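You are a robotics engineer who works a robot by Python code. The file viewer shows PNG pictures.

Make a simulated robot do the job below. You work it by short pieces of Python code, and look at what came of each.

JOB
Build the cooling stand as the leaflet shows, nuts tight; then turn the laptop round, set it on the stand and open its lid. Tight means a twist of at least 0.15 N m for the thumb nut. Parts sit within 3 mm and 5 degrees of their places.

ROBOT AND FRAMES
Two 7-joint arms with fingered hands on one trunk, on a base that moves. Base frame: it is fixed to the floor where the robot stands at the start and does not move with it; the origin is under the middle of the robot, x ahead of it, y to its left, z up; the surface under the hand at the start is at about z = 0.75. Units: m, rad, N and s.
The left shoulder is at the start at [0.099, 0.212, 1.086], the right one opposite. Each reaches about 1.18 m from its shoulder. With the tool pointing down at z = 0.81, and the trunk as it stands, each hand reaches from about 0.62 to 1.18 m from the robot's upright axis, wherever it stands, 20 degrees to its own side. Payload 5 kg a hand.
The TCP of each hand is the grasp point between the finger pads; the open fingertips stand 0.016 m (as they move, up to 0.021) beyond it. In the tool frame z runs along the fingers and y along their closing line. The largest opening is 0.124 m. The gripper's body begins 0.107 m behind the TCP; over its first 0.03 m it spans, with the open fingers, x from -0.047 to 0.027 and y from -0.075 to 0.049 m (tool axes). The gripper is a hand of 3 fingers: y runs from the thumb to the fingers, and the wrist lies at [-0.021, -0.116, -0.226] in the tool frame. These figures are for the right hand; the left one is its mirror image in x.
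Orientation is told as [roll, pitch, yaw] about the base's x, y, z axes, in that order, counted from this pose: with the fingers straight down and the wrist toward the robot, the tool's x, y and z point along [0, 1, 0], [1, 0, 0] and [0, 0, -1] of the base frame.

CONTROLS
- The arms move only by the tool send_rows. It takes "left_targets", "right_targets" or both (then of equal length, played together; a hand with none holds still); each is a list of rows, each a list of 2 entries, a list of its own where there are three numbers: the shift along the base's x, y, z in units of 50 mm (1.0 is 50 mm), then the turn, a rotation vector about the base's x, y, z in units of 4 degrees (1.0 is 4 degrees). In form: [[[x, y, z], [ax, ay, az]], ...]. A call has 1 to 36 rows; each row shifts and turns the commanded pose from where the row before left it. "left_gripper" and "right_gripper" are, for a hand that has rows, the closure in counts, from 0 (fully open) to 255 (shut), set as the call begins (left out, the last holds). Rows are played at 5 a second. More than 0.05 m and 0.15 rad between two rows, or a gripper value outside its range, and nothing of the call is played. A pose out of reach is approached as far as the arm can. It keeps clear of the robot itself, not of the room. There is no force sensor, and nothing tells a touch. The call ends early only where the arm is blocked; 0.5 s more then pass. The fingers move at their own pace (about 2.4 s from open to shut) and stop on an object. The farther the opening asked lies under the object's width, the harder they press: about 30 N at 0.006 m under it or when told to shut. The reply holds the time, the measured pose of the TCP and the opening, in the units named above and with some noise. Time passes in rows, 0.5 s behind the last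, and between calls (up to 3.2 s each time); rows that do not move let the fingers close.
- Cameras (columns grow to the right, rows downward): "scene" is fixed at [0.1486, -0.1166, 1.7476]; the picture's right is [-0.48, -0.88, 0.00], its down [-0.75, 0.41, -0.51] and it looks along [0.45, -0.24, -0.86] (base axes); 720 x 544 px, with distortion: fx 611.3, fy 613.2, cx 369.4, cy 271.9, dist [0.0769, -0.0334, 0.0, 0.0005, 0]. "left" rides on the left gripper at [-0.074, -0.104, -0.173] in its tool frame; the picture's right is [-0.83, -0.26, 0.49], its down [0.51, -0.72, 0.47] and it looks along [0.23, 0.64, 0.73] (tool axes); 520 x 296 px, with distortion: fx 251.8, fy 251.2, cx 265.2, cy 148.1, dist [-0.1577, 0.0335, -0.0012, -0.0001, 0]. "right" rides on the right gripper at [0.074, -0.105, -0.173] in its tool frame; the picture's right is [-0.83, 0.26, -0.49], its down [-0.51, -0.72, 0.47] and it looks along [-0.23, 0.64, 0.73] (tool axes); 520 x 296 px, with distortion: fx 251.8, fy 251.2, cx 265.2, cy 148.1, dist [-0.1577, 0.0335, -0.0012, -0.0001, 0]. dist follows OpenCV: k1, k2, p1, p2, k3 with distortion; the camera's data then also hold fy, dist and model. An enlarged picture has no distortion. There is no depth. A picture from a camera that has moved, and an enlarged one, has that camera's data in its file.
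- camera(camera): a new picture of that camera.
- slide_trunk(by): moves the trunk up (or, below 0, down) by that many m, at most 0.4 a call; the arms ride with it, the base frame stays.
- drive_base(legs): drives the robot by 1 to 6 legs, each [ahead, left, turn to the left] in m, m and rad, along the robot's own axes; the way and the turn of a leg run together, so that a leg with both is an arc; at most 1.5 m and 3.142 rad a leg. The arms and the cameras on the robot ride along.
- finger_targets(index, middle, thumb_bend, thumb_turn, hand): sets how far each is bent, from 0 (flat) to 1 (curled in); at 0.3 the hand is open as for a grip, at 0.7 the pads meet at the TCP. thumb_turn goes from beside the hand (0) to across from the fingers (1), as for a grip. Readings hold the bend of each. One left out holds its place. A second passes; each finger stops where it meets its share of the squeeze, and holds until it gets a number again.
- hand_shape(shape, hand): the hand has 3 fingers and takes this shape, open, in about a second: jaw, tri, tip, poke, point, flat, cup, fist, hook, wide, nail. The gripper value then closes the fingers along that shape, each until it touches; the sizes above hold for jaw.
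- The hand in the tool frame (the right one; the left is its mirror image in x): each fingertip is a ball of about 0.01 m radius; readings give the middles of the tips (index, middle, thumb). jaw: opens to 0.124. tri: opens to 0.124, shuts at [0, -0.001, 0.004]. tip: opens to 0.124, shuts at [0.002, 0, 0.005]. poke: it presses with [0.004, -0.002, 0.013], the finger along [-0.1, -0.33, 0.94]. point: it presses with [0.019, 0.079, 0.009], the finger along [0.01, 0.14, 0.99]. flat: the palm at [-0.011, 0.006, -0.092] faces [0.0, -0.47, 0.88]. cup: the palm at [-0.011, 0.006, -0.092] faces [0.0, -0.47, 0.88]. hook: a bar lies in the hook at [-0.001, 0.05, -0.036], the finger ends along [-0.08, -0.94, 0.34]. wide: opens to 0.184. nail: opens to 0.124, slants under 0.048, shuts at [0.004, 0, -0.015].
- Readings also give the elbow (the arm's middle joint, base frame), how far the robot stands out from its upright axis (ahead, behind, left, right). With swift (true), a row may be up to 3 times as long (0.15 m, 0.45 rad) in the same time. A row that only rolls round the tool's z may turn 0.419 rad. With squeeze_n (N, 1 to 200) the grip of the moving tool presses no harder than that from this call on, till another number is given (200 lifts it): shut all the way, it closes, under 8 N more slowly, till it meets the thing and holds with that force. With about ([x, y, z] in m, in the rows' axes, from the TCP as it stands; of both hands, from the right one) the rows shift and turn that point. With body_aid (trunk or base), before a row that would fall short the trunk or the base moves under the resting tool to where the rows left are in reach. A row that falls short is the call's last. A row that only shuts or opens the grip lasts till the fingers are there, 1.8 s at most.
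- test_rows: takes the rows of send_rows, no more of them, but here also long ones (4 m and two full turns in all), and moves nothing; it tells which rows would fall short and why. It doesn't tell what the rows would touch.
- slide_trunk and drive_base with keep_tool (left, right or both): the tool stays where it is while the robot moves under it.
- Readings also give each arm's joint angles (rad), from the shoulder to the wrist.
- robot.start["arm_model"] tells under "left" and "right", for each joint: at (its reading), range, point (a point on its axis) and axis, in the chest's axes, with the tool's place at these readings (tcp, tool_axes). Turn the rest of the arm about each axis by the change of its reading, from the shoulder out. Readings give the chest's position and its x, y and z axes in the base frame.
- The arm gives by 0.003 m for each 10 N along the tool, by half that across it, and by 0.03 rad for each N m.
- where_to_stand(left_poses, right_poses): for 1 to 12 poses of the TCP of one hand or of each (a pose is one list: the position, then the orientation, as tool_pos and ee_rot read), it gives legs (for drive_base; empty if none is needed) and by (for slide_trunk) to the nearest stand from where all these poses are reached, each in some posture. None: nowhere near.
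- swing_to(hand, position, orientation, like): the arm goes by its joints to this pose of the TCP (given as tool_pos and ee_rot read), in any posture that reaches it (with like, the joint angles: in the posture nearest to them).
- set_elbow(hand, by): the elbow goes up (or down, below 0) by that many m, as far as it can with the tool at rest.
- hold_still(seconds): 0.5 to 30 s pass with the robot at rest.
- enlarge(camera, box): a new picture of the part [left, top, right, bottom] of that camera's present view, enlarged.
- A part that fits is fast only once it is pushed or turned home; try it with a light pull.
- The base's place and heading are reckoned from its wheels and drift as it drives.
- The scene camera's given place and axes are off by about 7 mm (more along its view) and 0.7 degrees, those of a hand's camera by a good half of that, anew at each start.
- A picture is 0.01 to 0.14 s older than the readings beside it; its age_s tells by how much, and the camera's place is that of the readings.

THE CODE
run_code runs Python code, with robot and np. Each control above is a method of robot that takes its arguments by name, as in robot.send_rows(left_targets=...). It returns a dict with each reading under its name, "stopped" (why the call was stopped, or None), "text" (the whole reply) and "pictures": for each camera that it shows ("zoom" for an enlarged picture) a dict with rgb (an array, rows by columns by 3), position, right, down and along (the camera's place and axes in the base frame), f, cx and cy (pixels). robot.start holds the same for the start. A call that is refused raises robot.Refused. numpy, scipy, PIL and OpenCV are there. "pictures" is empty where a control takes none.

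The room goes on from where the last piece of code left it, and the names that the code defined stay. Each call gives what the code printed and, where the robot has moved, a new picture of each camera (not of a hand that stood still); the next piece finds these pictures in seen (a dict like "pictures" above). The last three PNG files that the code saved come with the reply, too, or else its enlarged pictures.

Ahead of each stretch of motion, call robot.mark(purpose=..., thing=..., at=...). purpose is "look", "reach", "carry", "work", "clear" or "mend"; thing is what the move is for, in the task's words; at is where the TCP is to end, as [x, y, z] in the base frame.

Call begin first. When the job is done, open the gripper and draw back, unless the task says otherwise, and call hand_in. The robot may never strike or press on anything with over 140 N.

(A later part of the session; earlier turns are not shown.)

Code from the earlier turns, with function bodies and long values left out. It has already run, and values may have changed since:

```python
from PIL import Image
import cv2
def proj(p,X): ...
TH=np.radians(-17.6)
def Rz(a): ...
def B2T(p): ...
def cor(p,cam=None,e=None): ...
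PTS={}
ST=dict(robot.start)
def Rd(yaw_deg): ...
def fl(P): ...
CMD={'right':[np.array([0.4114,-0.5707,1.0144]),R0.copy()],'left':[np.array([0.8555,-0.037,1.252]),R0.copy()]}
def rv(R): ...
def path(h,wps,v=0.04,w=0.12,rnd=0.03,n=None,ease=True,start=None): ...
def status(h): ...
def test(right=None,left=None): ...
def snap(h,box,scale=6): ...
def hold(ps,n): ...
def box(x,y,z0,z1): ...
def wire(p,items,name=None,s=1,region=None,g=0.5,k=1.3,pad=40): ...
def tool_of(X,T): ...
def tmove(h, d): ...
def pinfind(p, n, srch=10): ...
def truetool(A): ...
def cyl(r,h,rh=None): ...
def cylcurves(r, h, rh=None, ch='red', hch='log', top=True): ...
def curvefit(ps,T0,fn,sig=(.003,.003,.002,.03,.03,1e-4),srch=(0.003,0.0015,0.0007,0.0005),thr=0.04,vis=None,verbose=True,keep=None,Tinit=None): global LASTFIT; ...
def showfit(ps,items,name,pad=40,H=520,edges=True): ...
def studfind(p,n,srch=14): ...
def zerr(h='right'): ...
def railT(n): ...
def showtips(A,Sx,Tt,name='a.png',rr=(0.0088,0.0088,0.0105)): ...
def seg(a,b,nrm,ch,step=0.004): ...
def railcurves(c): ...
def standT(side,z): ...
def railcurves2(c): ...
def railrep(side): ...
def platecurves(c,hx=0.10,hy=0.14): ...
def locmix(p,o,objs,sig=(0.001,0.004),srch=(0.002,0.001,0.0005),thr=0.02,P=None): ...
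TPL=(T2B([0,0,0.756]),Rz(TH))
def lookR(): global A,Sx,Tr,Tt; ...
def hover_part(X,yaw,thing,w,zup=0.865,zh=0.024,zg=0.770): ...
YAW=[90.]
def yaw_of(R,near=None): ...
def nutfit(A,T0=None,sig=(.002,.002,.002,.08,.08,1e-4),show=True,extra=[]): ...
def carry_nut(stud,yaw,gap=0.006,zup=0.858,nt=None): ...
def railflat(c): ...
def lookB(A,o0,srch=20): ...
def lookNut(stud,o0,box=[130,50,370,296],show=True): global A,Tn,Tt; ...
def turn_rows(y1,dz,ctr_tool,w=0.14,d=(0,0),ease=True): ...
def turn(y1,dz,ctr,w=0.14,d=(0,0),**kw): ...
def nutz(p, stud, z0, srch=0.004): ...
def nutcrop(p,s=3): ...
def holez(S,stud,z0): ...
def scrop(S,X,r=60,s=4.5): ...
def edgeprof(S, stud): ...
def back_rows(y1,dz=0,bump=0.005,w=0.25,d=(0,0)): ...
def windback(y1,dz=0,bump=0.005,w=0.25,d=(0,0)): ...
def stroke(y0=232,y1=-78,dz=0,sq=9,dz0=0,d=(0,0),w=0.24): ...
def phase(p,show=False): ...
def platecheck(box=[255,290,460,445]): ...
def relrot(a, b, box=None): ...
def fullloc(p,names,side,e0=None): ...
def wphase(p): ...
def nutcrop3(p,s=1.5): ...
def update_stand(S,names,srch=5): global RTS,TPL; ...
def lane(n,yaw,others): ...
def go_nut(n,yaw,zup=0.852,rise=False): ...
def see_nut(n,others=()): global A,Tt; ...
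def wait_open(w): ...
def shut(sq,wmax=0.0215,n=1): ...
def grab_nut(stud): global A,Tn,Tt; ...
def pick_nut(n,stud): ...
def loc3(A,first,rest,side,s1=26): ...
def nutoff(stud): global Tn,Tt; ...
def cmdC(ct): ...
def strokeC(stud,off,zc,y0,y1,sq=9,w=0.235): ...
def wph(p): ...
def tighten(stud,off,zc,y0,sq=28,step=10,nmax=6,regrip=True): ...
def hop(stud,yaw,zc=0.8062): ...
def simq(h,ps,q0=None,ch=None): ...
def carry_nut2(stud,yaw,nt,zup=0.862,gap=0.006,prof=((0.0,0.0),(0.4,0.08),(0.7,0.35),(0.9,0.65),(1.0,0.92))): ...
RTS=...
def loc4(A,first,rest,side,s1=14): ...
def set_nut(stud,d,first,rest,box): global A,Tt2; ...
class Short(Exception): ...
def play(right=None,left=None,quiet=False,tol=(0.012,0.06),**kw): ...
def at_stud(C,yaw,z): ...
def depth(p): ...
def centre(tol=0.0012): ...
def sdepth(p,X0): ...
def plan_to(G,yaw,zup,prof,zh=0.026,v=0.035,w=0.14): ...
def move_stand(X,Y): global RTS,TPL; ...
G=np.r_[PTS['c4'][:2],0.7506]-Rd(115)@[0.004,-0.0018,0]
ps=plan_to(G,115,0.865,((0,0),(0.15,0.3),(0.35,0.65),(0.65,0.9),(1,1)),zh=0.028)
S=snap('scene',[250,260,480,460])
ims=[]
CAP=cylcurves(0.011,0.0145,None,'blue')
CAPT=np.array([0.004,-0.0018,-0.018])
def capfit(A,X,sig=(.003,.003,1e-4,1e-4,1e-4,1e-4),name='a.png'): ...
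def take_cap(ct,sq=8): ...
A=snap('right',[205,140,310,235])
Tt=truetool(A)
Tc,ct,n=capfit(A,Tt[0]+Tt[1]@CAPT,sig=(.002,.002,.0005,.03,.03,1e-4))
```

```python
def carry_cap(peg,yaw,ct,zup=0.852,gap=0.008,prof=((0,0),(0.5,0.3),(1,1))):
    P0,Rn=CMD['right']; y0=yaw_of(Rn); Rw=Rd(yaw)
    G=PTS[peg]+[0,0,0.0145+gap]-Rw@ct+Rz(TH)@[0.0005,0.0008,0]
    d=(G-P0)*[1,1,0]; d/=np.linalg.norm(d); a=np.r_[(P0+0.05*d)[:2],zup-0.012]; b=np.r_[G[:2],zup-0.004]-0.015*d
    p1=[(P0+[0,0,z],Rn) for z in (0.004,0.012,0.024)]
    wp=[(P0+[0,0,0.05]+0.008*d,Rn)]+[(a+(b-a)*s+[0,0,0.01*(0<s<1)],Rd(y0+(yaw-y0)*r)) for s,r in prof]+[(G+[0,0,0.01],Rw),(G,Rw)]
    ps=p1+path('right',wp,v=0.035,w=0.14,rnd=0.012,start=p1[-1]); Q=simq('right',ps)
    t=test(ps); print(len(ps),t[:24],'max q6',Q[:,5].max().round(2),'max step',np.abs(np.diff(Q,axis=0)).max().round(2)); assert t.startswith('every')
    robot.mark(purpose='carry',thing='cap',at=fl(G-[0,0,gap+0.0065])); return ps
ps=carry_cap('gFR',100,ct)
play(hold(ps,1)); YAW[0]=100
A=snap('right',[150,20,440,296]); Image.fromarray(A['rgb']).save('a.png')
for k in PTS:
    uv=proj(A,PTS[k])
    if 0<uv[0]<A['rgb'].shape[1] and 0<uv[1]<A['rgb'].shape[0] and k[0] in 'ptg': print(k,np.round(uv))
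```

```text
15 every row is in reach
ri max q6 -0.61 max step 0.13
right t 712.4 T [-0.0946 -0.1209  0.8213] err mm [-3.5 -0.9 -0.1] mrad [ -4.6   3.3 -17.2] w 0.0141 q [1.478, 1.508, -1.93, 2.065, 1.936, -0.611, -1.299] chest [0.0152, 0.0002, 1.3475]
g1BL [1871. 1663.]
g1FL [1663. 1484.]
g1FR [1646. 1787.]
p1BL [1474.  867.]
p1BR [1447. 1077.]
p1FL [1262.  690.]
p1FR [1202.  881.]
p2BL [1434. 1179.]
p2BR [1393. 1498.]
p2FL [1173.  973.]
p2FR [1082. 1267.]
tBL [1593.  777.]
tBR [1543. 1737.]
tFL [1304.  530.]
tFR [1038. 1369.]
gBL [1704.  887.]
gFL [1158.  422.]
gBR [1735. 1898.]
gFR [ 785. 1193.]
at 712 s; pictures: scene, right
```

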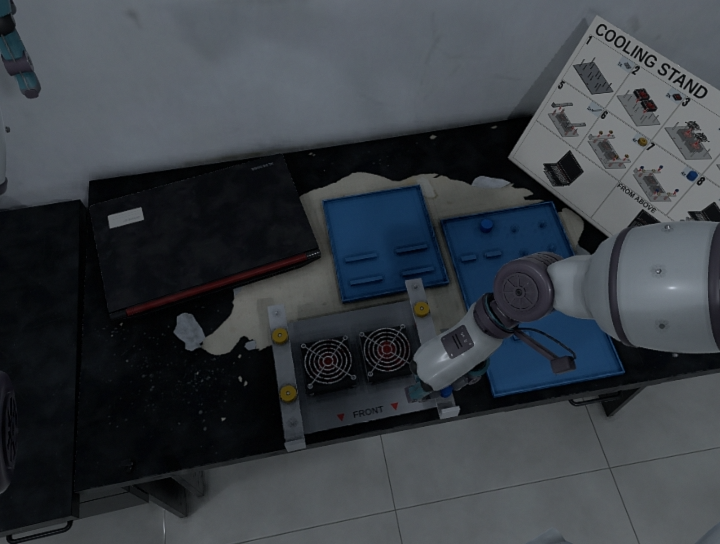

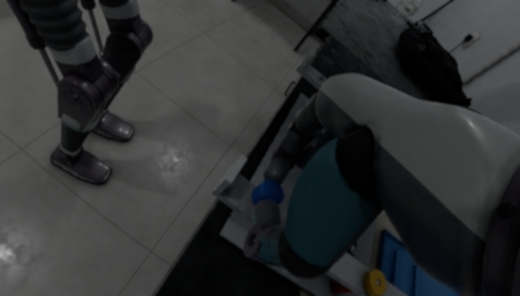

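```python
S=snap('scene',[390,350,510,440])
Tt=truetool(A); print('tool by readings',B2T(Tt[0]))
locmix(A,{},[(RTS['R'],railflat),(RTS['L'],railflat),(TPL,platecurves)],sig=(0.0015,0.005),srch=(0.003,0.002,0.001,0.0005))
Tt=truetool(A); print('tool',B2T(Tt[0]))
Tc=curvefit([A,S],(Tt[0]+Tt[1]@ct,Rz(TH)),CAP,sig=(.002,.002,.001,.03,.03,1e-4),srch=(0.003,0.002,0.001,0.0005),thr=0.03)
showfit([A,S],[(Tc,cyl(0.011,0.0145,0.003),(0,255,0)),((PTS['gFR']-[0,0,0.0015],np.eye(3)),cyl(0.003,0.005,0.0015),(255,0,0)),(RTS['R'],[L[:] for L in box((-0.134,-0.1283),(-0.014,0.014),-0.008,0.025)],(255,255,0))],'a.png',pad=40)
print('cap in tool',(1000*tool_of(Tc[0],Tt)).round(1),'bottom - peg',(1000*Rz(TH).T@(Tc[0]-0.0145*Tc[1][:,2]-PTS['gFR'])).round(1))
Image.fromarray(np.clip(A['rgb'][300:1800,400:1800].astype(float)*1.6,0,255).astype(np.uint8)).save('b.png')
```

```text
tool by readings [-0.0925 -0.122   0.8211]
e [-0.0019 -0.0002  0.0024  0.0057  0.004   0.    ] n 198 med px 0.48 pts []
tool [-0.0939 -0.1198  0.8193]
fit T [-0.0986 -0.1242  0.8379] rot deg [-0.13 -2.04 -0.  ] n [57, 35] med res px 0.85
cap in tool [  5.4  -3.6 -18.6] bottom - peg [-2.8 -0.2  6.3]
at 712 s; pictures: a.png, b.png
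```

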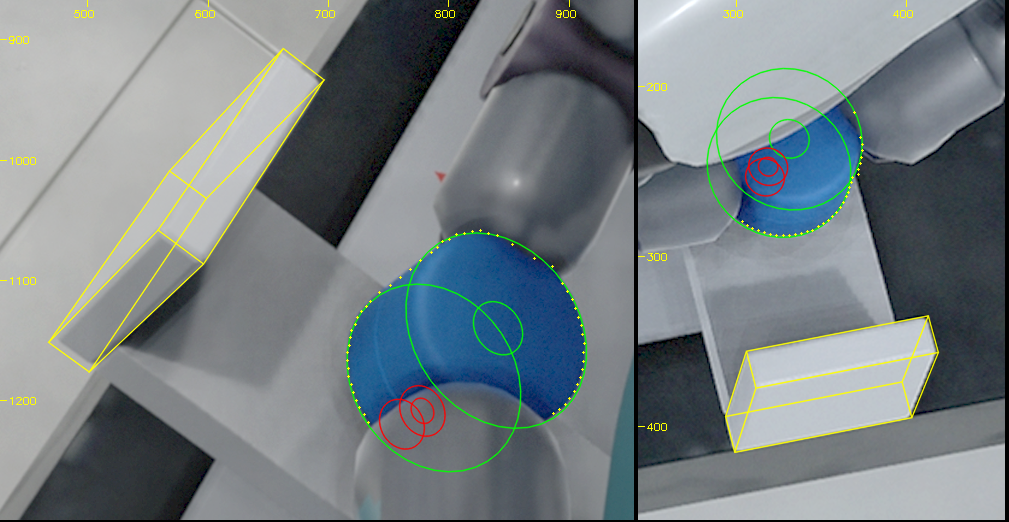

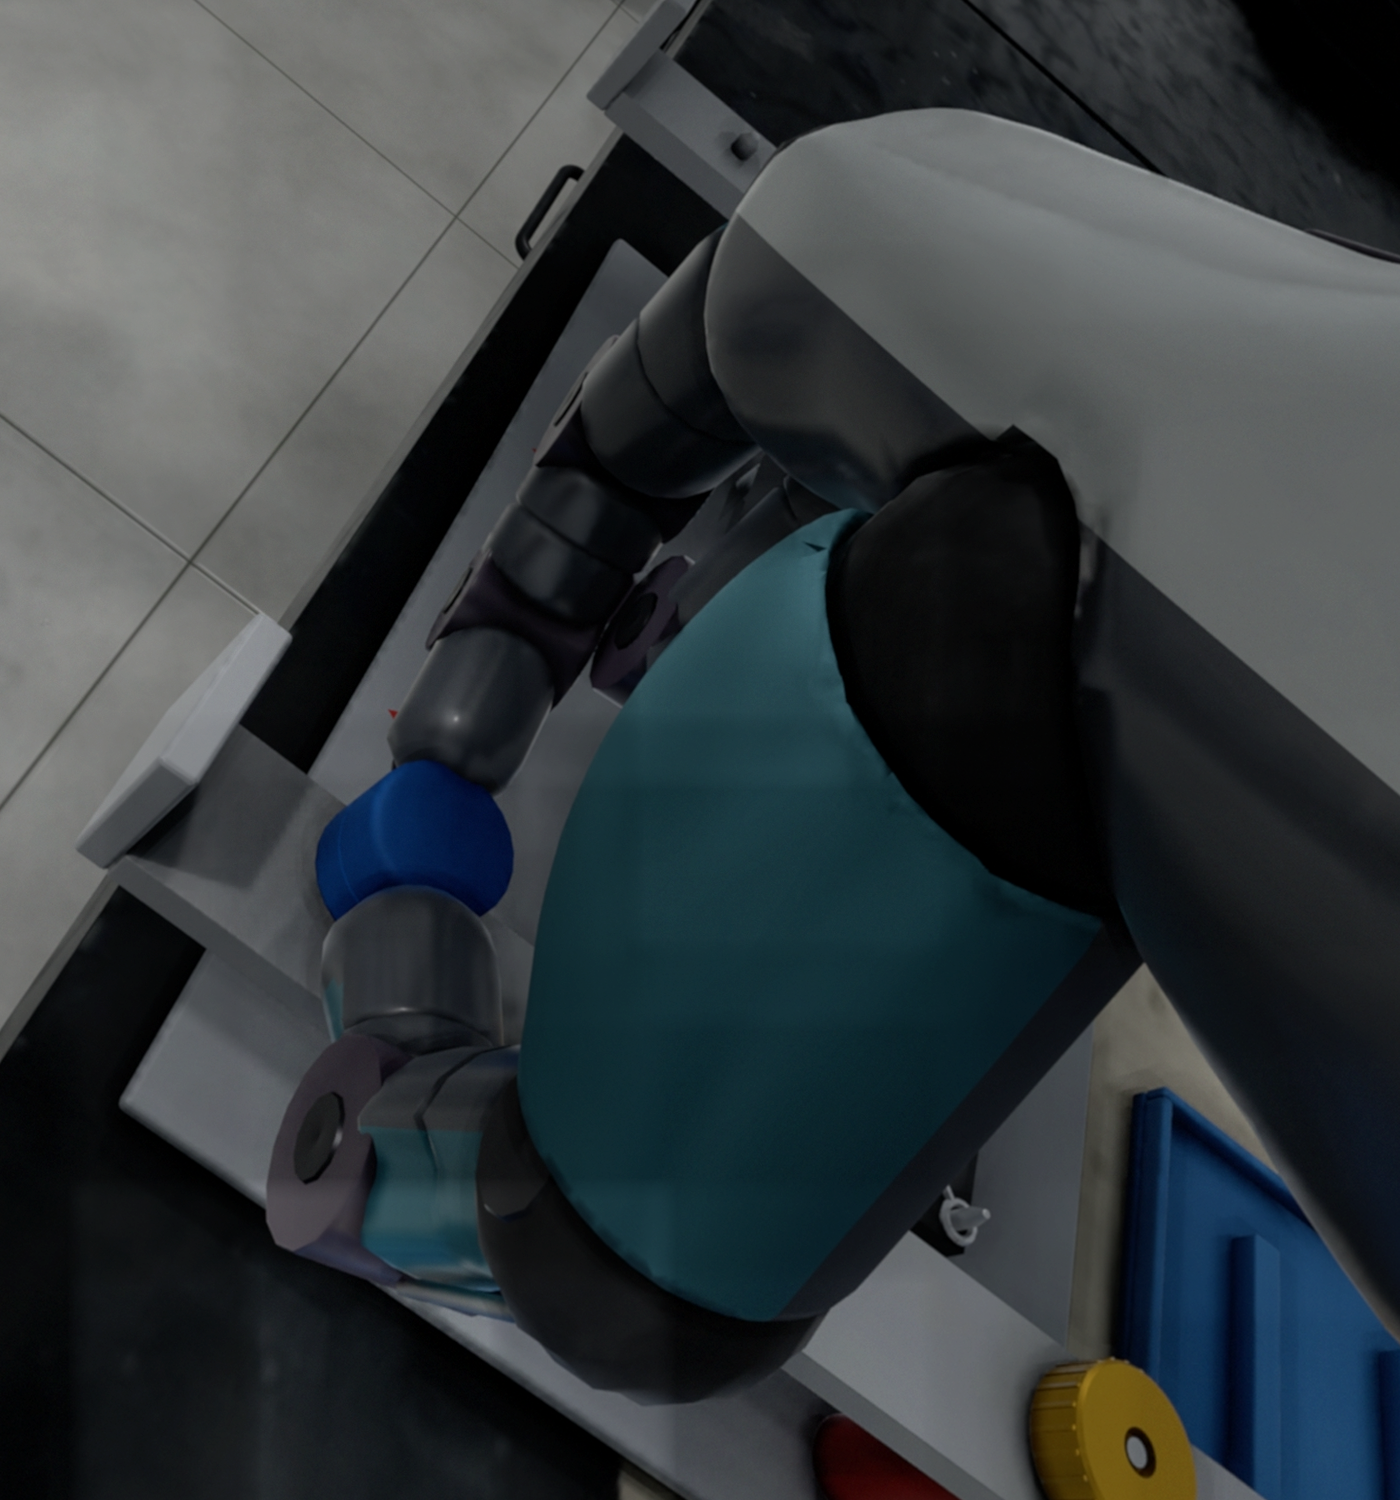

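```python
SB={'gFR':[390,350,510,440],'gBR':[370,245,490,335],'gFL':[235,380,355,470],'gBL':[220,270,340,360]}
def capoff(peg,pts,ct,abox=[150,20,440,296],new=True,useS=True):
    global A,S,Tt,Tc
    if new: A=snap('right',abox); S=snap('scene',SB[peg])
    A.pop('e',None); objs=[(RTS['R'],railflat),(RTS['L'],railflat),(TPL,platecurves)]
    locmix(A,{},objs,sig=(0.0015,0.005),srch=(0.003,0.002,0.001))
    if pts:
        o={n:(pinfind(A,n,8) if n[0]=='p' else studfind(A,n,8)) for n in pts}
        locmix(A,o,objs,sig=(0.0015,0.005),srch=(0.001,0.0005))
    Tt=truetool(A)
    Tc=curvefit([A,S] if useS else [A],(Tt[0]+Tt[1]@ct,Rz(TH)),CAP,sig=(.002,.002,.001 if useS else .0004,.03,.03,1e-4),srch=(0.003,0.002,0.001,0.0005),thr=0.03)
    showfit([A,S],[(Tc,cyl(0.011,0.0145,0.003),(0,255,0)),((PTS[peg]-[0,0,0.0015],np.eye(3)),cyl(0.003,0.005,0.0015),(255,0,0))],'a.png',pad=50)
    d=Rz(TH).T@(Tc[0]-0.0145*Tc[1][:,2]-PTS[peg]); c=tool_of(Tc[0],Tt)
    print('tool',B2T(Tt[0]),'cap in tool',(1000*c).round(1),'bottom - peg top',(1000*d).round(1)); return d,c
d,ct=capoff('gFR',['tBR'],ct,new=False)
play(hold(path('right',[tmove('right',[-d[0],-d[1],-(d[2]-0.001)])],v=0.004,n=2),1))
d,ct=capoff('gFR',['tBR'],ct)
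```

```text
e [-0.0019 -0.0002  0.0023  0.0058  0.0041  0.0002] n 214 med px 0.52 pts []
e [-0.0014 -0.0013  0.0007  0.0017  0.0023 -0.0019] n 171 med px 0.51 pts [ 0.5 -0.8]
fit T [-0.0987 -0.1242  0.8383] rot deg [-0.3  -2.33  0.  ] n [56, 34] med res px 0.61
tool [-0.0941 -0.1208  0.8209] cap in tool [  5.1  -2.7 -17.4] bottom - peg top [-2.8 -0.2  6.7]
right t 713.3 T [-0.0905 -0.1206  0.8163] err mm [-2.2 -0.8  0.6] mrad [ -4.6   3.3 -17.2] w 0.0141 q [1.47, 1.496, -1.93, 2.049, 1.943, -0.606, -1.309] chest [0.0157, -0.0, 1.3475]
e [-0.0008 -0.      0.0018  0.0032  0.0027 -0.0004] n 198 med px 0.42 pts []
e [-0.0003 -0.001   0.0002 -0.0005  0.0005 -0.002 ] n 141 med px 0.31 pts [ 0.5 -0.8]
fit T [-0.095  -0.1231  0.8325] rot deg [-1.45 -1.41 -0.  ] n [54, 31] med res px 0.44
tool [-0.0907 -0.1199  0.8151] cap in tool [  4.9  -2.6 -17.4] bottom - peg top [0.6 0.6 0.9]
at 713 s; pictures: scene, right, a.png
```

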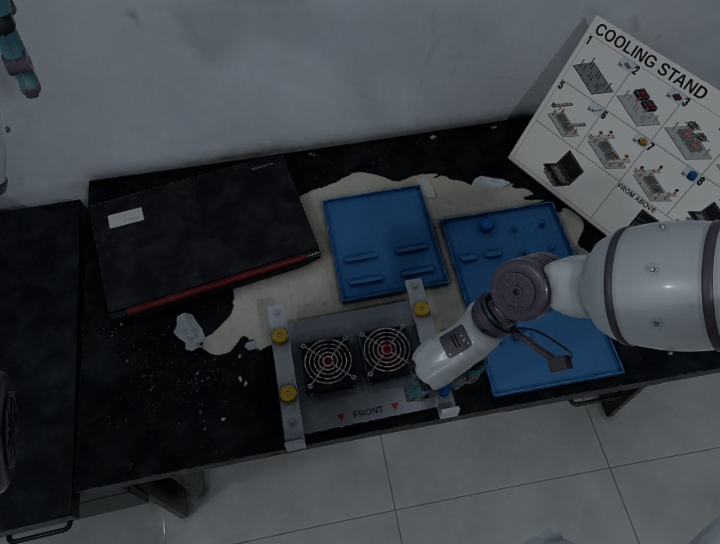

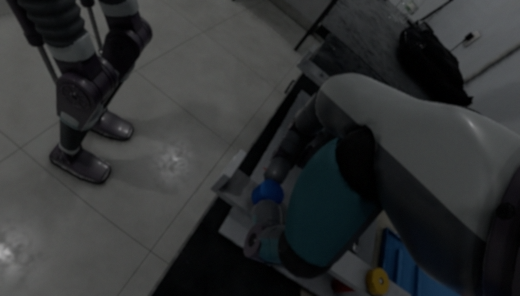

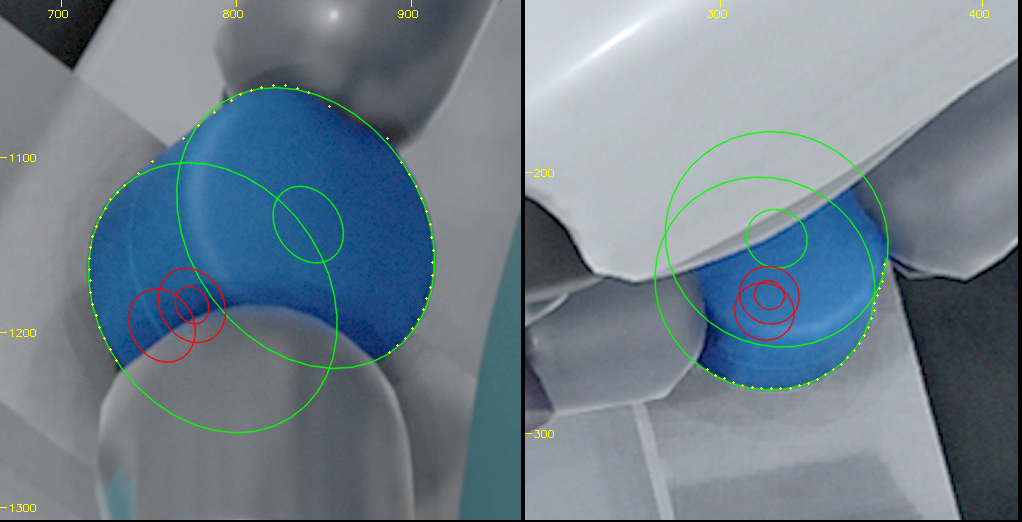

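```python
play(hold(path('right',[tmove('right',[-d[0]*0.8,-d[1]*0.8,-0.001]),tmove('right',[-d[0]*0.8,-d[1]*0.8,-(d[2]+0.0065)])],v=0.003,rnd=0.001,n=3),1)); print(ST['right_fingertips'])
d,ct=capoff('gFR',['tBR'],ct)
```

```text
right t 714.2 T [-0.0905 -0.1211  0.8084] err mm [-1.8 -0.9  0. ] mrad [ -3.6   3.4 -17.2] w 0.0141 q [1.459, 1.487, -1.932, 2.039, 1.95, -0.593, -1.323] chest [0.0155, 0.0002, 1.3475]
[[0.0057, 0.0151, -0.014], [-0.0119, -0.0029, -0.071], [0.0043, -0.021, -0.0157]]
e [-0.0014  0.0003  0.0022  0.0023  0.0017  0.0008] n 198 med px 0.48 pts []
e [ 0.0002 -0.0011  0.0005 -0.0021 -0.0032  0.0021] n 152 med px 0.43 pts [ 0.8 -0.8]
fit T [-0.0953 -0.1238  0.827 ] rot deg [-1.03 -0.5   0.  ] n [61, 31] med res px 0.41
tool [-0.091  -0.1202  0.809 ] cap in tool [  5.  -3. -18.] bottom - peg top [ 0.   0.  -4.6]
at 714 s; pictures: scene, right, a.png
```

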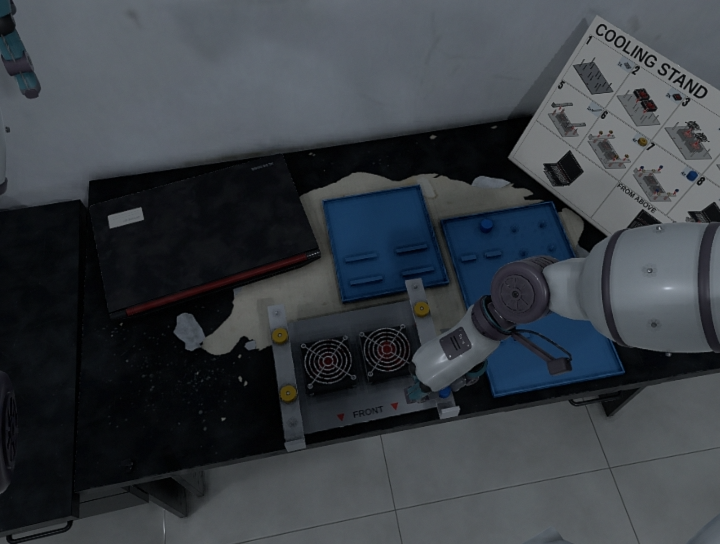

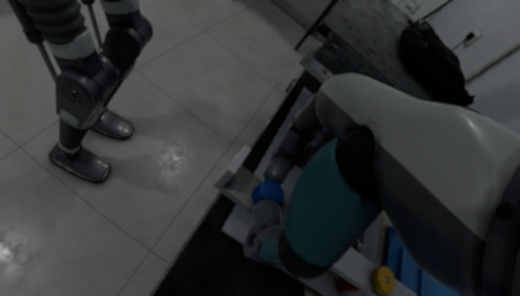

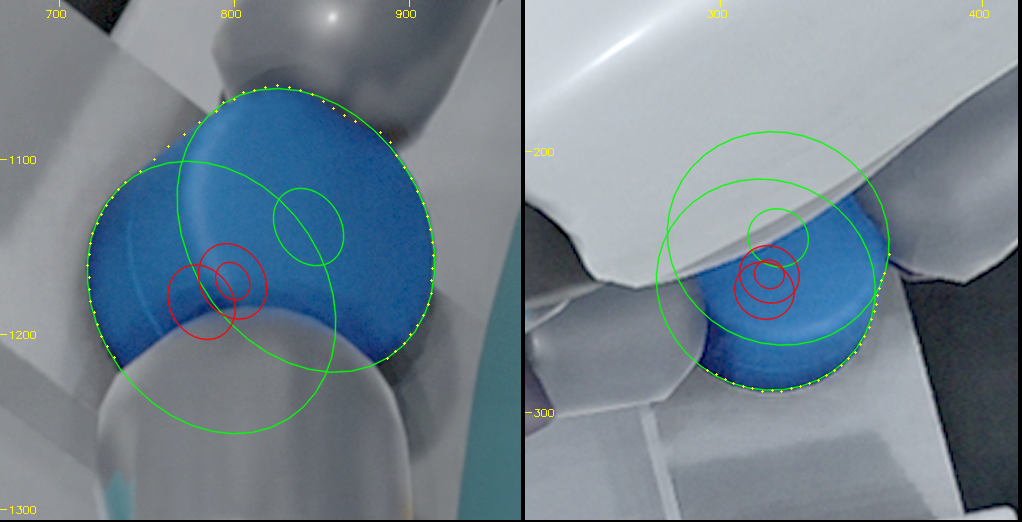

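```python
robot.mark(purpose='work',thing='cap',at=fl(CMD['right'][0]-[0,0,0.002]))
play([tmove('right',[0,0,-z]) for z in (0.0,0.0015,0.003,0.0045,0.006,0.006)],right_gripper=255,squeeze_n=24); print(ST['right_fingertips'])
d,ct=capoff('gFR',['tBR'],ct)
```

```text
right t 715.5 T [-0.0917 -0.1192  0.8072] err mm [-2.9  1.1  4.8] mrad [ -0.5   3.  -16.2] w 0.0149 q [1.452, 1.484, -1.93, 2.033, 1.962, -0.588, -1.335] chest [0.0144, 0.0008, 1.349]
[[0.0044, 0.0148, -0.0149], [-0.0119, -0.0029, -0.071], [0.0027, -0.0197, -0.017]]
e [-0.0015 -0.0005  0.0012  0.0024  0.0028 -0.0001] n 191 med px 0.53 pts []
e [ 0.0002 -0.0015 -0.0005 -0.0011 -0.0026  0.0011] n 163 med px 0.54 pts [ 1.  -0.7]
fit T [-0.0953 -0.1235  0.826 ] rot deg [-1.04 -0.45  0.  ] n [58, 30] med res px 0.55
tool [-0.0913 -0.1197  0.8068] cap in tool [  4.7  -3.1 -19.2] bottom - peg top [ 0.1  0.3 -5.6]
at 716 s; pictures: scene, a.png
```

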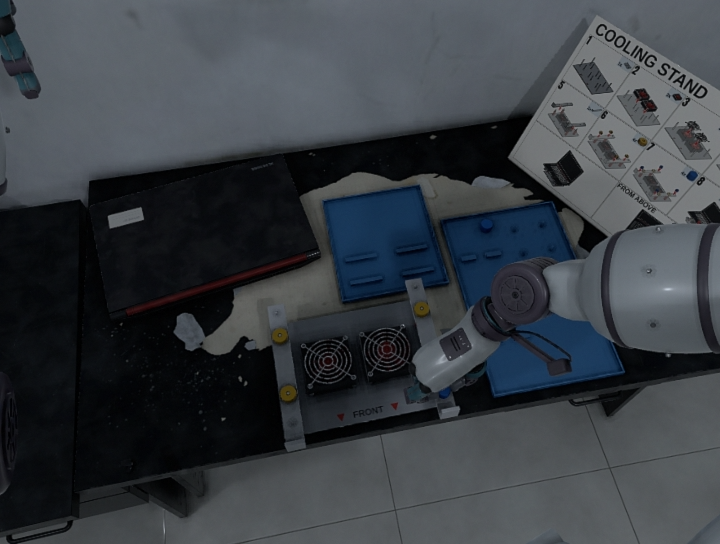

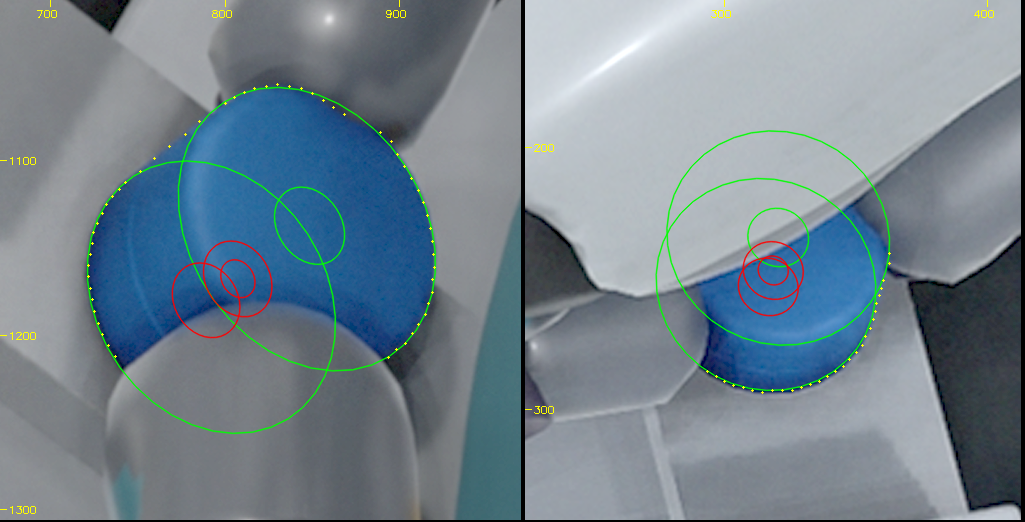

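```python
play([tmove('right',[0.0003,-0.0003,-z]) for z in (0.002,0.004,0.004)],right_gripper=255,squeeze_n=30); print(ST['right_fingertips'])
d,ct=capoff('gFR',['tBR'],ct)
```

```text
right t 716.2 T [-0.0915 -0.1209  0.806 ] err mm [-3.1 -0.4  7.6] mrad [ -0.8   4.9 -15.2] w 0.0154 q [1.504, 1.477, -1.993, 2.026, 1.976, -0.581, -1.347] chest [0.0128, 0.0019, 1.3498]
[[0.0044, 0.0148, -0.0149], [-0.0119, -0.0029, -0.071], [0.0027, -0.0197, -0.017]]
e [-0.0006  0.0006  0.0018  0.0018  0.0007  0.0011] n 201 med px 0.53 pts []
e [ 0.0005 -0.0007  0.0001 -0.0023 -0.003   0.0018] n 161 med px 0.49 pts [ 0.8 -0.6]
fit T [-0.0955 -0.1235  0.8261] rot deg [-0.93 -0.76 -0.  ] n [58, 30] med res px 0.37
tool [-0.0912 -0.1197  0.8062] cap in tool [  5.   -3.1 -19.9] bottom - peg top [-0.1  0.3 -5.5]
at 716 s; pictures: scene, a.png
```

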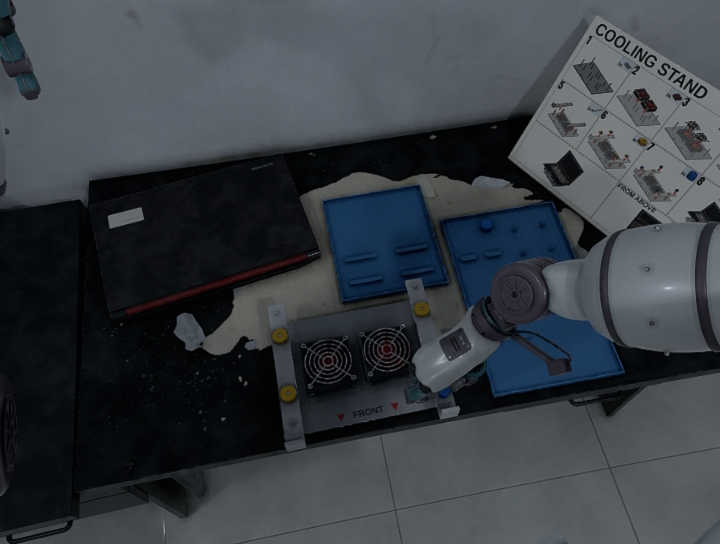

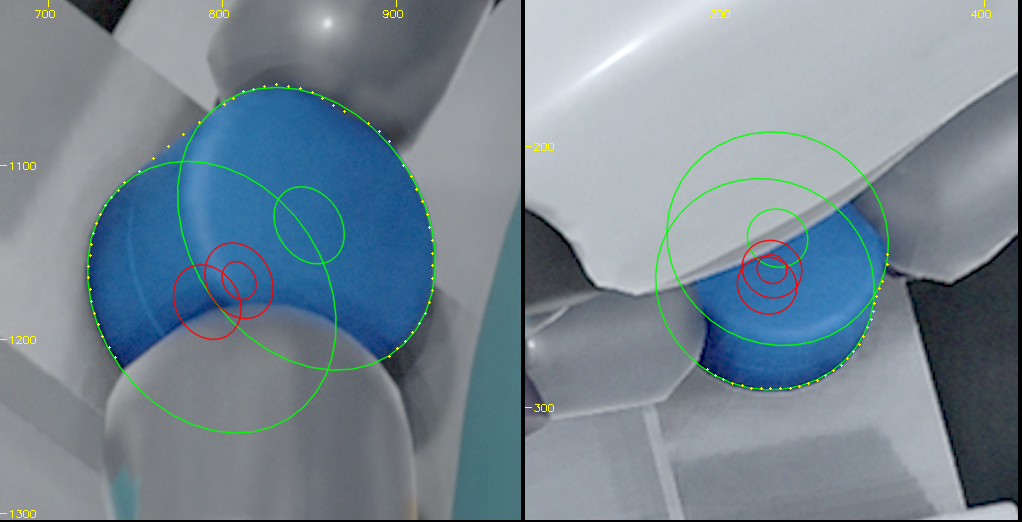

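```python
z=zerr()/1000
play([tmove('right',[0,0,z*f]) for f in (0.5,1,1)],right_gripper=255,squeeze_n=4); print(ST['right_fingertips'])
play([tmove('right',[0,0,z_]) for z_ in (0.002,0.004,0.005)]); print(ST['right_fingertips'])
d,ct2=capoff('gFR',['tBR'],ct+[0,0,0.004])
```

```text
right t 717.3 T [-0.0911 -0.1209  0.8077] err mm [-2.7 -0.4  1.7] mrad [ -2.5   2.6 -16.2] w 0.0147 q [1.504, 1.48, -1.99, 2.033, 1.962, -0.583, -1.333] chest [0.0141, -0.0004, 1.3493]
[[0.006, 0.015, -0.0144], [-0.0119, -0.0029, -0.071], [0.0029, -0.0217, -0.0177]]
right t 718.3 T [-0.0915 -0.1204  0.8095] err mm [-3.   0.2 -1.5] mrad [ -4.1   0.3 -16.2] w 0.0138 q [1.506, 1.485, -1.986, 2.04, 1.953, -0.586, -1.325] chest [0.0144, -0.0007, 1.3493]
[[0.005, 0.0165, -0.0144], [-0.012, -0.0046, -0.0666], [0.0032, -0.0217, -0.0163]]
e [-0.0007 -0.0006  0.0025  0.0008  0.003  -0.0001] n 190 med px 0.41 pts []
e [ 0.0002 -0.0018  0.0008 -0.0033 -0.     -0.0001] n 152 med px 0.51 pts [ 0.7 -0.7]
fit T [-0.0956 -0.1238  0.8256] rot deg [-0.29 -1.21  0.  ] n [58, 33] med res px 0.5
tool [-0.0913 -0.1202  0.8092] cap in tool [  4.8  -2.9 -16.3] bottom - peg top [ 0.   0.2 -6.1]
at 718 s; pictures: scene, right, a.png
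```

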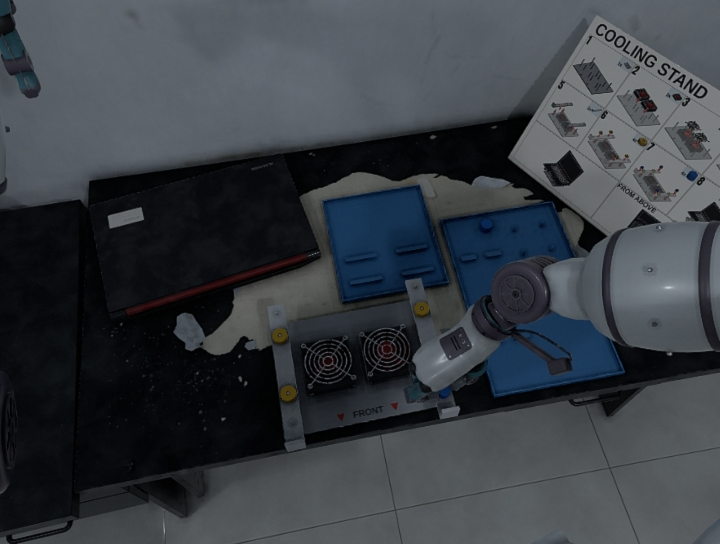

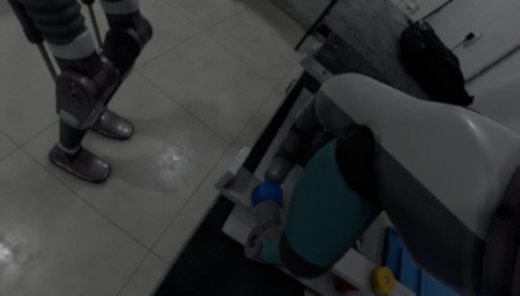

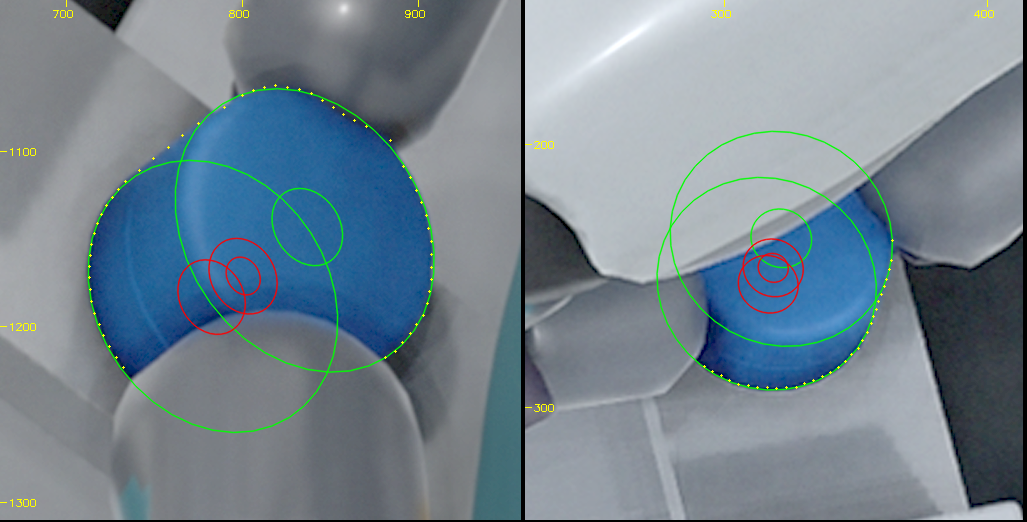

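```python
def goto_cap(n,yaw,prof=((0,0),(0.4,0.6),(1,1)),zup=0.862):
    G=np.r_[PTS[n][:2],0.7506]-Rd(yaw)@[0.004,-0.0018,0]+Rz(TH)@[0.002,0,0]
    robot.mark(purpose='clear',thing='cap',at=fl(CMD['right'][0]+[0,0,0.04]))
    P0,Rn=CMD['right']; y0=yaw_of(Rn); Rw=Rd(yaw); d=(G-P0)*[1,1,0]; d/=np.linalg.norm(d)
    a=np.r_[P0[:2],zup-0.008]+0.015*d; b=np.r_[G[:2],0.82]-0.03*d; zt=zup-0.008
    pts=[(a+(b-a)*s,r) for s,r in prof]
    wp=[(np.r_[P0[:2],zup-0.022],Rn)]+[(np.r_[p[:2],zt if B2T(p)[1]>-0.23 else p[2]],Rd(y0+(yaw-y0)*r)) for p,r in pts]+[(G+[0,0,0.046],Rw),(G+[0,0,0.028],Rw)]
    ps=path('right',wp,v=0.035,w=0.14,rnd=0.012); Q=simq('right',ps); t=test(ps)
    print(len(ps),t[:24],'max q6',Q[:,5].max().round(2),'max step',np.abs(np.diff(Q,axis=0)).max().round(2)); assert t.startswith('every')
    print([tuple(B2T(p).round(3)) for p,R in ps][::2])
    wait_open(0.033); robot.mark(purpose='reach',thing='cap',at=fl(G)); play(hold(ps,1)); YAW[0]=yaw
goto_cap('c2',115,prof=((0,0),(0.55,0.7),(1,1)))
A=snap('right',[200,150,310,250]); Tc,ct,n=capfit(A,PTS['c2'])
S=snap('scene',[390,350,510,440]); T1=curvefit([S],(PTS['gFR']+[0,0,0.008],Rz(TH)),CAP,sig=(1e-4,1e-4,.003,1e-4,1e-4,1e-4),srch=(0.002,0.001,0.0005),thr=0.03)
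showfit([S],[(T1,cyl(0.011,0.0145,0.003),(0,255,0))],'b.png',pad=50)
```

```text
13 every row is in reach
ri max q6 -0.63 max step 0.13
[(np.float64(-0.088), np.float64(-0.121), np.float64(0.826)), (np.float64(-0.062), np.float64(-0.152), np.float64(0.851)), (np.float64(-0.018), np.float64(-0.204), np.float64(0.843)), (np.float64(0.025), np.float64(-0.255), np.float64(0.835)), (np.float64(0.068), np.float64(-0.307), np.float64(0.826)), (np.float64(0.11), np.float64(-0.356), np.float64(0.812)), (np.float64(0.122), np.float64(-0.371), np.float64(0.779))]
right t 723.1 T [ 0.1196 -0.3719  0.7779] err mm [-2.3 -0.8 -0.7] mrad [ -0.9  -0.4 -12. ] w 0.0331 q [1.459, 1.225, -1.913, 1.016, 2.48, -1.272, -2.271] chest [0.0144, -0.0005, 1.3488]
fit T [ 0.1174 -0.3745  0.7686] rot deg [0. 0. 0.] n [54] med res px 0.32
cap in tool [ 4.4 -1.3  9.2] axis in tool deg [-0.  0.]
fit T [-0.0952 -0.124   0.825 ] rot deg [ 0. -0. -0.] n [85] med res px 0.48
at 723 s; pictures: scene, right, a.png, b.png
```

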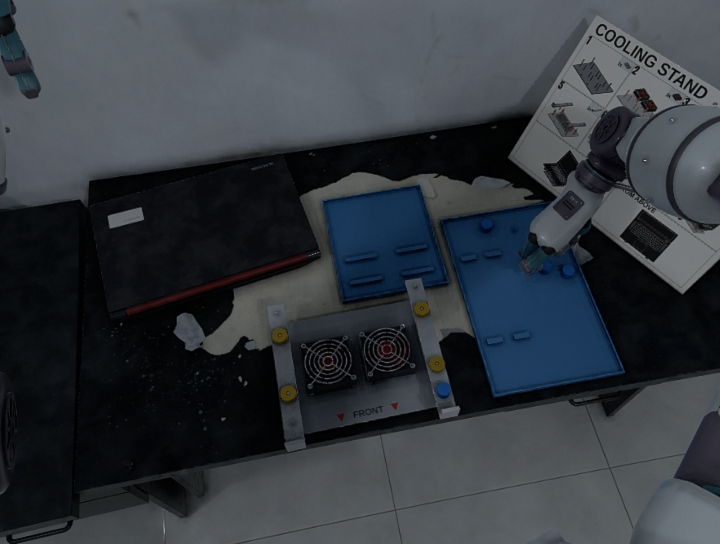

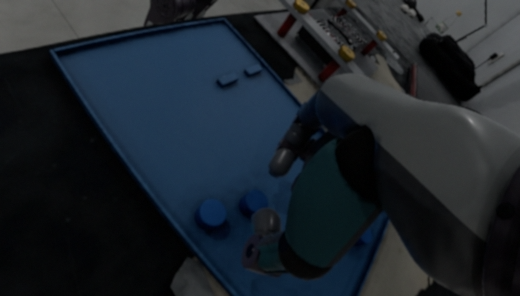

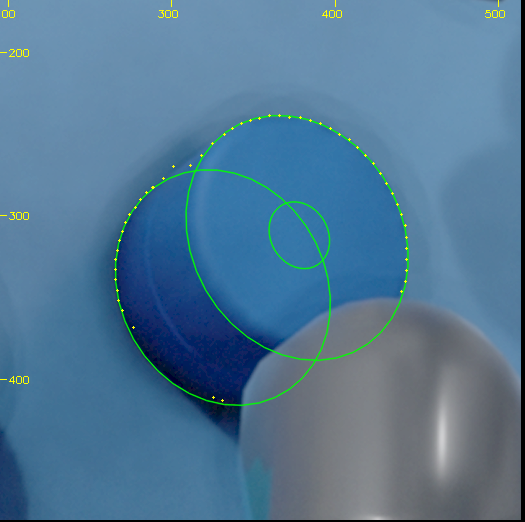

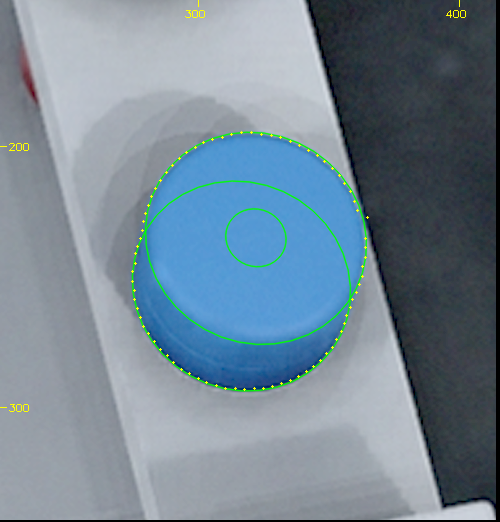

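```python
take_cap(ct)
A=snap('right',[205,140,310,235]); Tt=truetool(A); Tc,ct,n=capfit(A,Tt[0]+Tt[1]@CAPT,sig=(.002,.002,.0005,.03,.03,1e-4),name='b.png')
assert ST['right_grip_width']>0.011 and np.linalg.norm(ct-CAPT)<0.003
ps=carry_cap('gFL',100,ct,zup=0.858); print([tuple(B2T(p).round(3).tolist()) for p,R in ps][::2])
play(hold(ps,1)); YAW[0]=100
A=snap('right',[150,20,440,296]); S=snap('scene',SB['gFL']); Image.fromarray(np.clip(A['rgb'].astype(float)*1.6,0,255).astype(np.uint8)).save('a.png')
for k in PTS:
    uv=proj(A,PTS[k])
    if 0<uv[0]<A['rgb'].shape[1] and 0<uv[1]<A['rgb'].shape[0] and k[0] in 'ptg': print(k,np.round(uv))
```

```text
right t 724.5 T [ 0.119  -0.3715  0.7499] err mm [-2.4 -0.8 -1.5] mrad [ -0.9  -0.4 -12. ] w 0.0331 q [1.438, 1.19, -1.946, 0.969, 2.529, -1.253, -2.316] chest [0.0161, 0.0001, 1.3473]
shut t 725.8 w 0.0168 [[0.0044, 0.0163, -0.0153], [-0.0118, -0.0045, -0.0592], [0.0034, -0.0212, -0.0166]]
fit T [ 0.1174 -0.3767  0.77  ] rot deg [-0.01  0.19  0.  ] n [47] med res px 0.74
cap in tool [  4.1  -2.4 -18.2] axis in tool deg [-0.2 -0.1]
22 every row is in reach
ri max q6 -0.44 max step 0.21
[(0.121, -0.371, 0.755), (0.121, -0.371, 0.775), (0.114, -0.354, 0.813), (0.092, -0.305, 0.847), (0.065, -0.242, 0.851), (0.037, -0.18, 0.855), (0.009, -0.118, 0.859), (-0.018, -0.056, 0.858), (-0.046, 0.007, 0.857), (-0.074, 0.069, 0.855), (-0.094, 0.116, 0.836)]
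right t 731.4 T [-0.0966  0.1192  0.8207] err mm [-1.   0.3 -0.7] mrad [ -1.7   3.8 -13.2] w 0.0149 q [1.656, 1.026, -2.093, 2.114, 1.368, -0.442, -0.398] chest [0.0162, 0.0002, 1.3473]
p1FL [ 954. 1672.]
tBL [1546. 1741.]
tFL [1037. 1365.]
gBL [1735. 1892.]
gFL [ 775. 1189.]
at 731 s; pictures: scene, right, b.png
```

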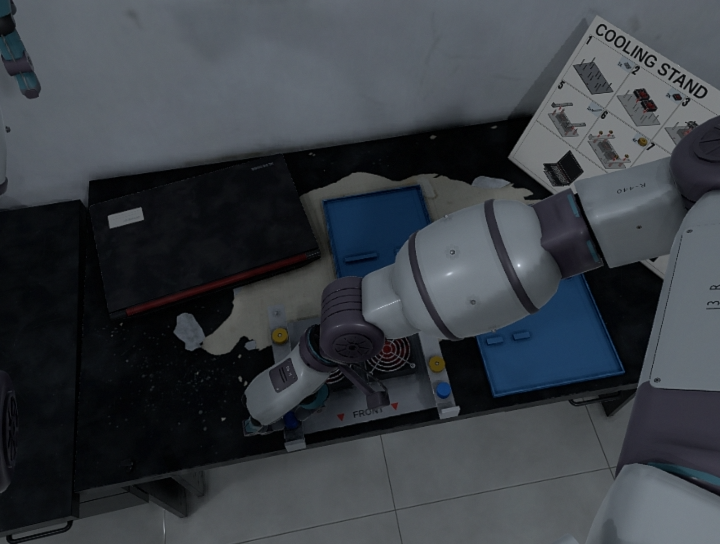

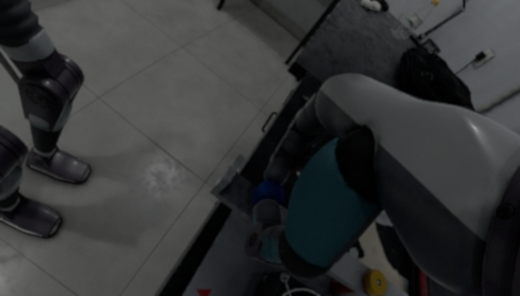

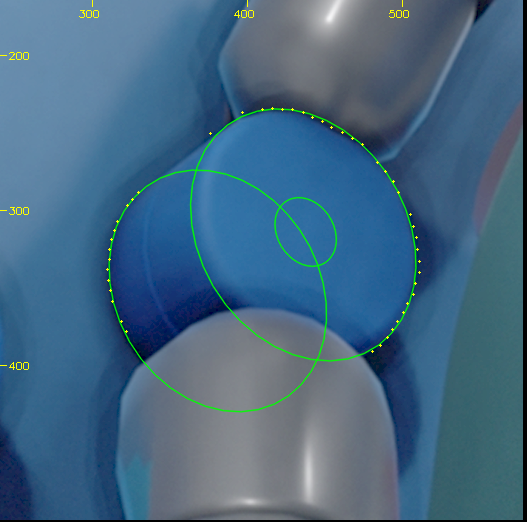

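```python
d,ct=capoff('gFL',['tBL'],ct,new=False)
```

```text
e [-0.001  -0.0009 -0.0001  0.0016  0.0006 -0.001 ] n 89 med px 0.57 pts []
e [-0.0008 -0.0011 -0.0005  0.0013 -0.0001 -0.0017] n 84 med px 0.61 pts [ 0.7 -0.9]
fit T [-0.1004  0.1159  0.8376] rot deg [-0.16  1.03 -0.  ] n [49, 61] med res px 0.86
tool [-0.0969  0.1183  0.821 ] cap in tool [  3.9  -1.8 -16.5] bottom - peg top [-0.8  0.8  6. ]
at 731 s; pictures: a.png
```

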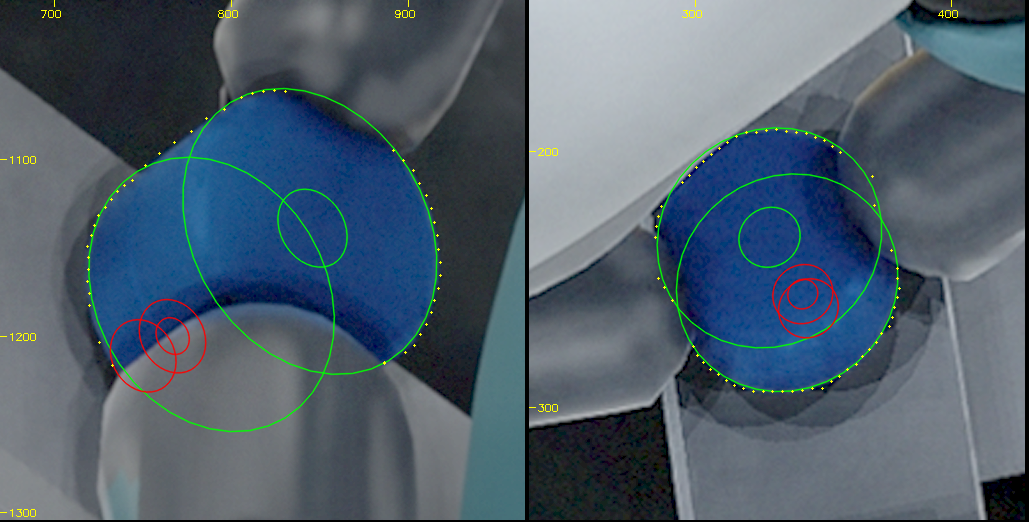

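```python
def slip_on(d):
    play(hold(path('right',[tmove('right',[-d[0],-d[1],-(d[2]-0.002)]),tmove('right',[-d[0],-d[1],-(d[2]+0.0052)])],v=0.0035,rnd=0.001,n=4),1)); print(ST['right_fingertips'])
slip_on(d); d,ct=capoff('gFL',['tBL'],ct)
```

```text
right t 732.5 T [-0.0969  0.1183  0.8114] err mm [-2.   0.2  1.1] mrad [-0.8  4.9 -9.2] w 0.0149 q [1.641, 1.019, -2.094, 2.098, 1.365, -0.429, -0.408] chest [0.0164, 0.0003, 1.3473]
[[0.0044, 0.0163, -0.0153], [-0.0129, -0.0028, -0.0713], [0.0034, -0.0212, -0.0166]]
e [-0.0006  0.0001 -0.0006 -0.0004  0.0011  0.    ] n 92 med px 0.4 pts []
e [-0.0005 -0.0001 -0.0013 -0.0004  0.001  -0.0003] n 92 med px 0.71 pts [ 0.8 -1. ]
fit T [-0.1     0.1147  0.8276] rot deg [ 0.66 -0.13 -0.  ] n [49, 49] med res px 0.58
tool [-0.0963  0.1177  0.8107] cap in tool [  4.2  -2.3 -16.9] bottom - peg top [-0.1 -0.1 -4. ]
at 733 s; pictures: scene, right, a.png
```

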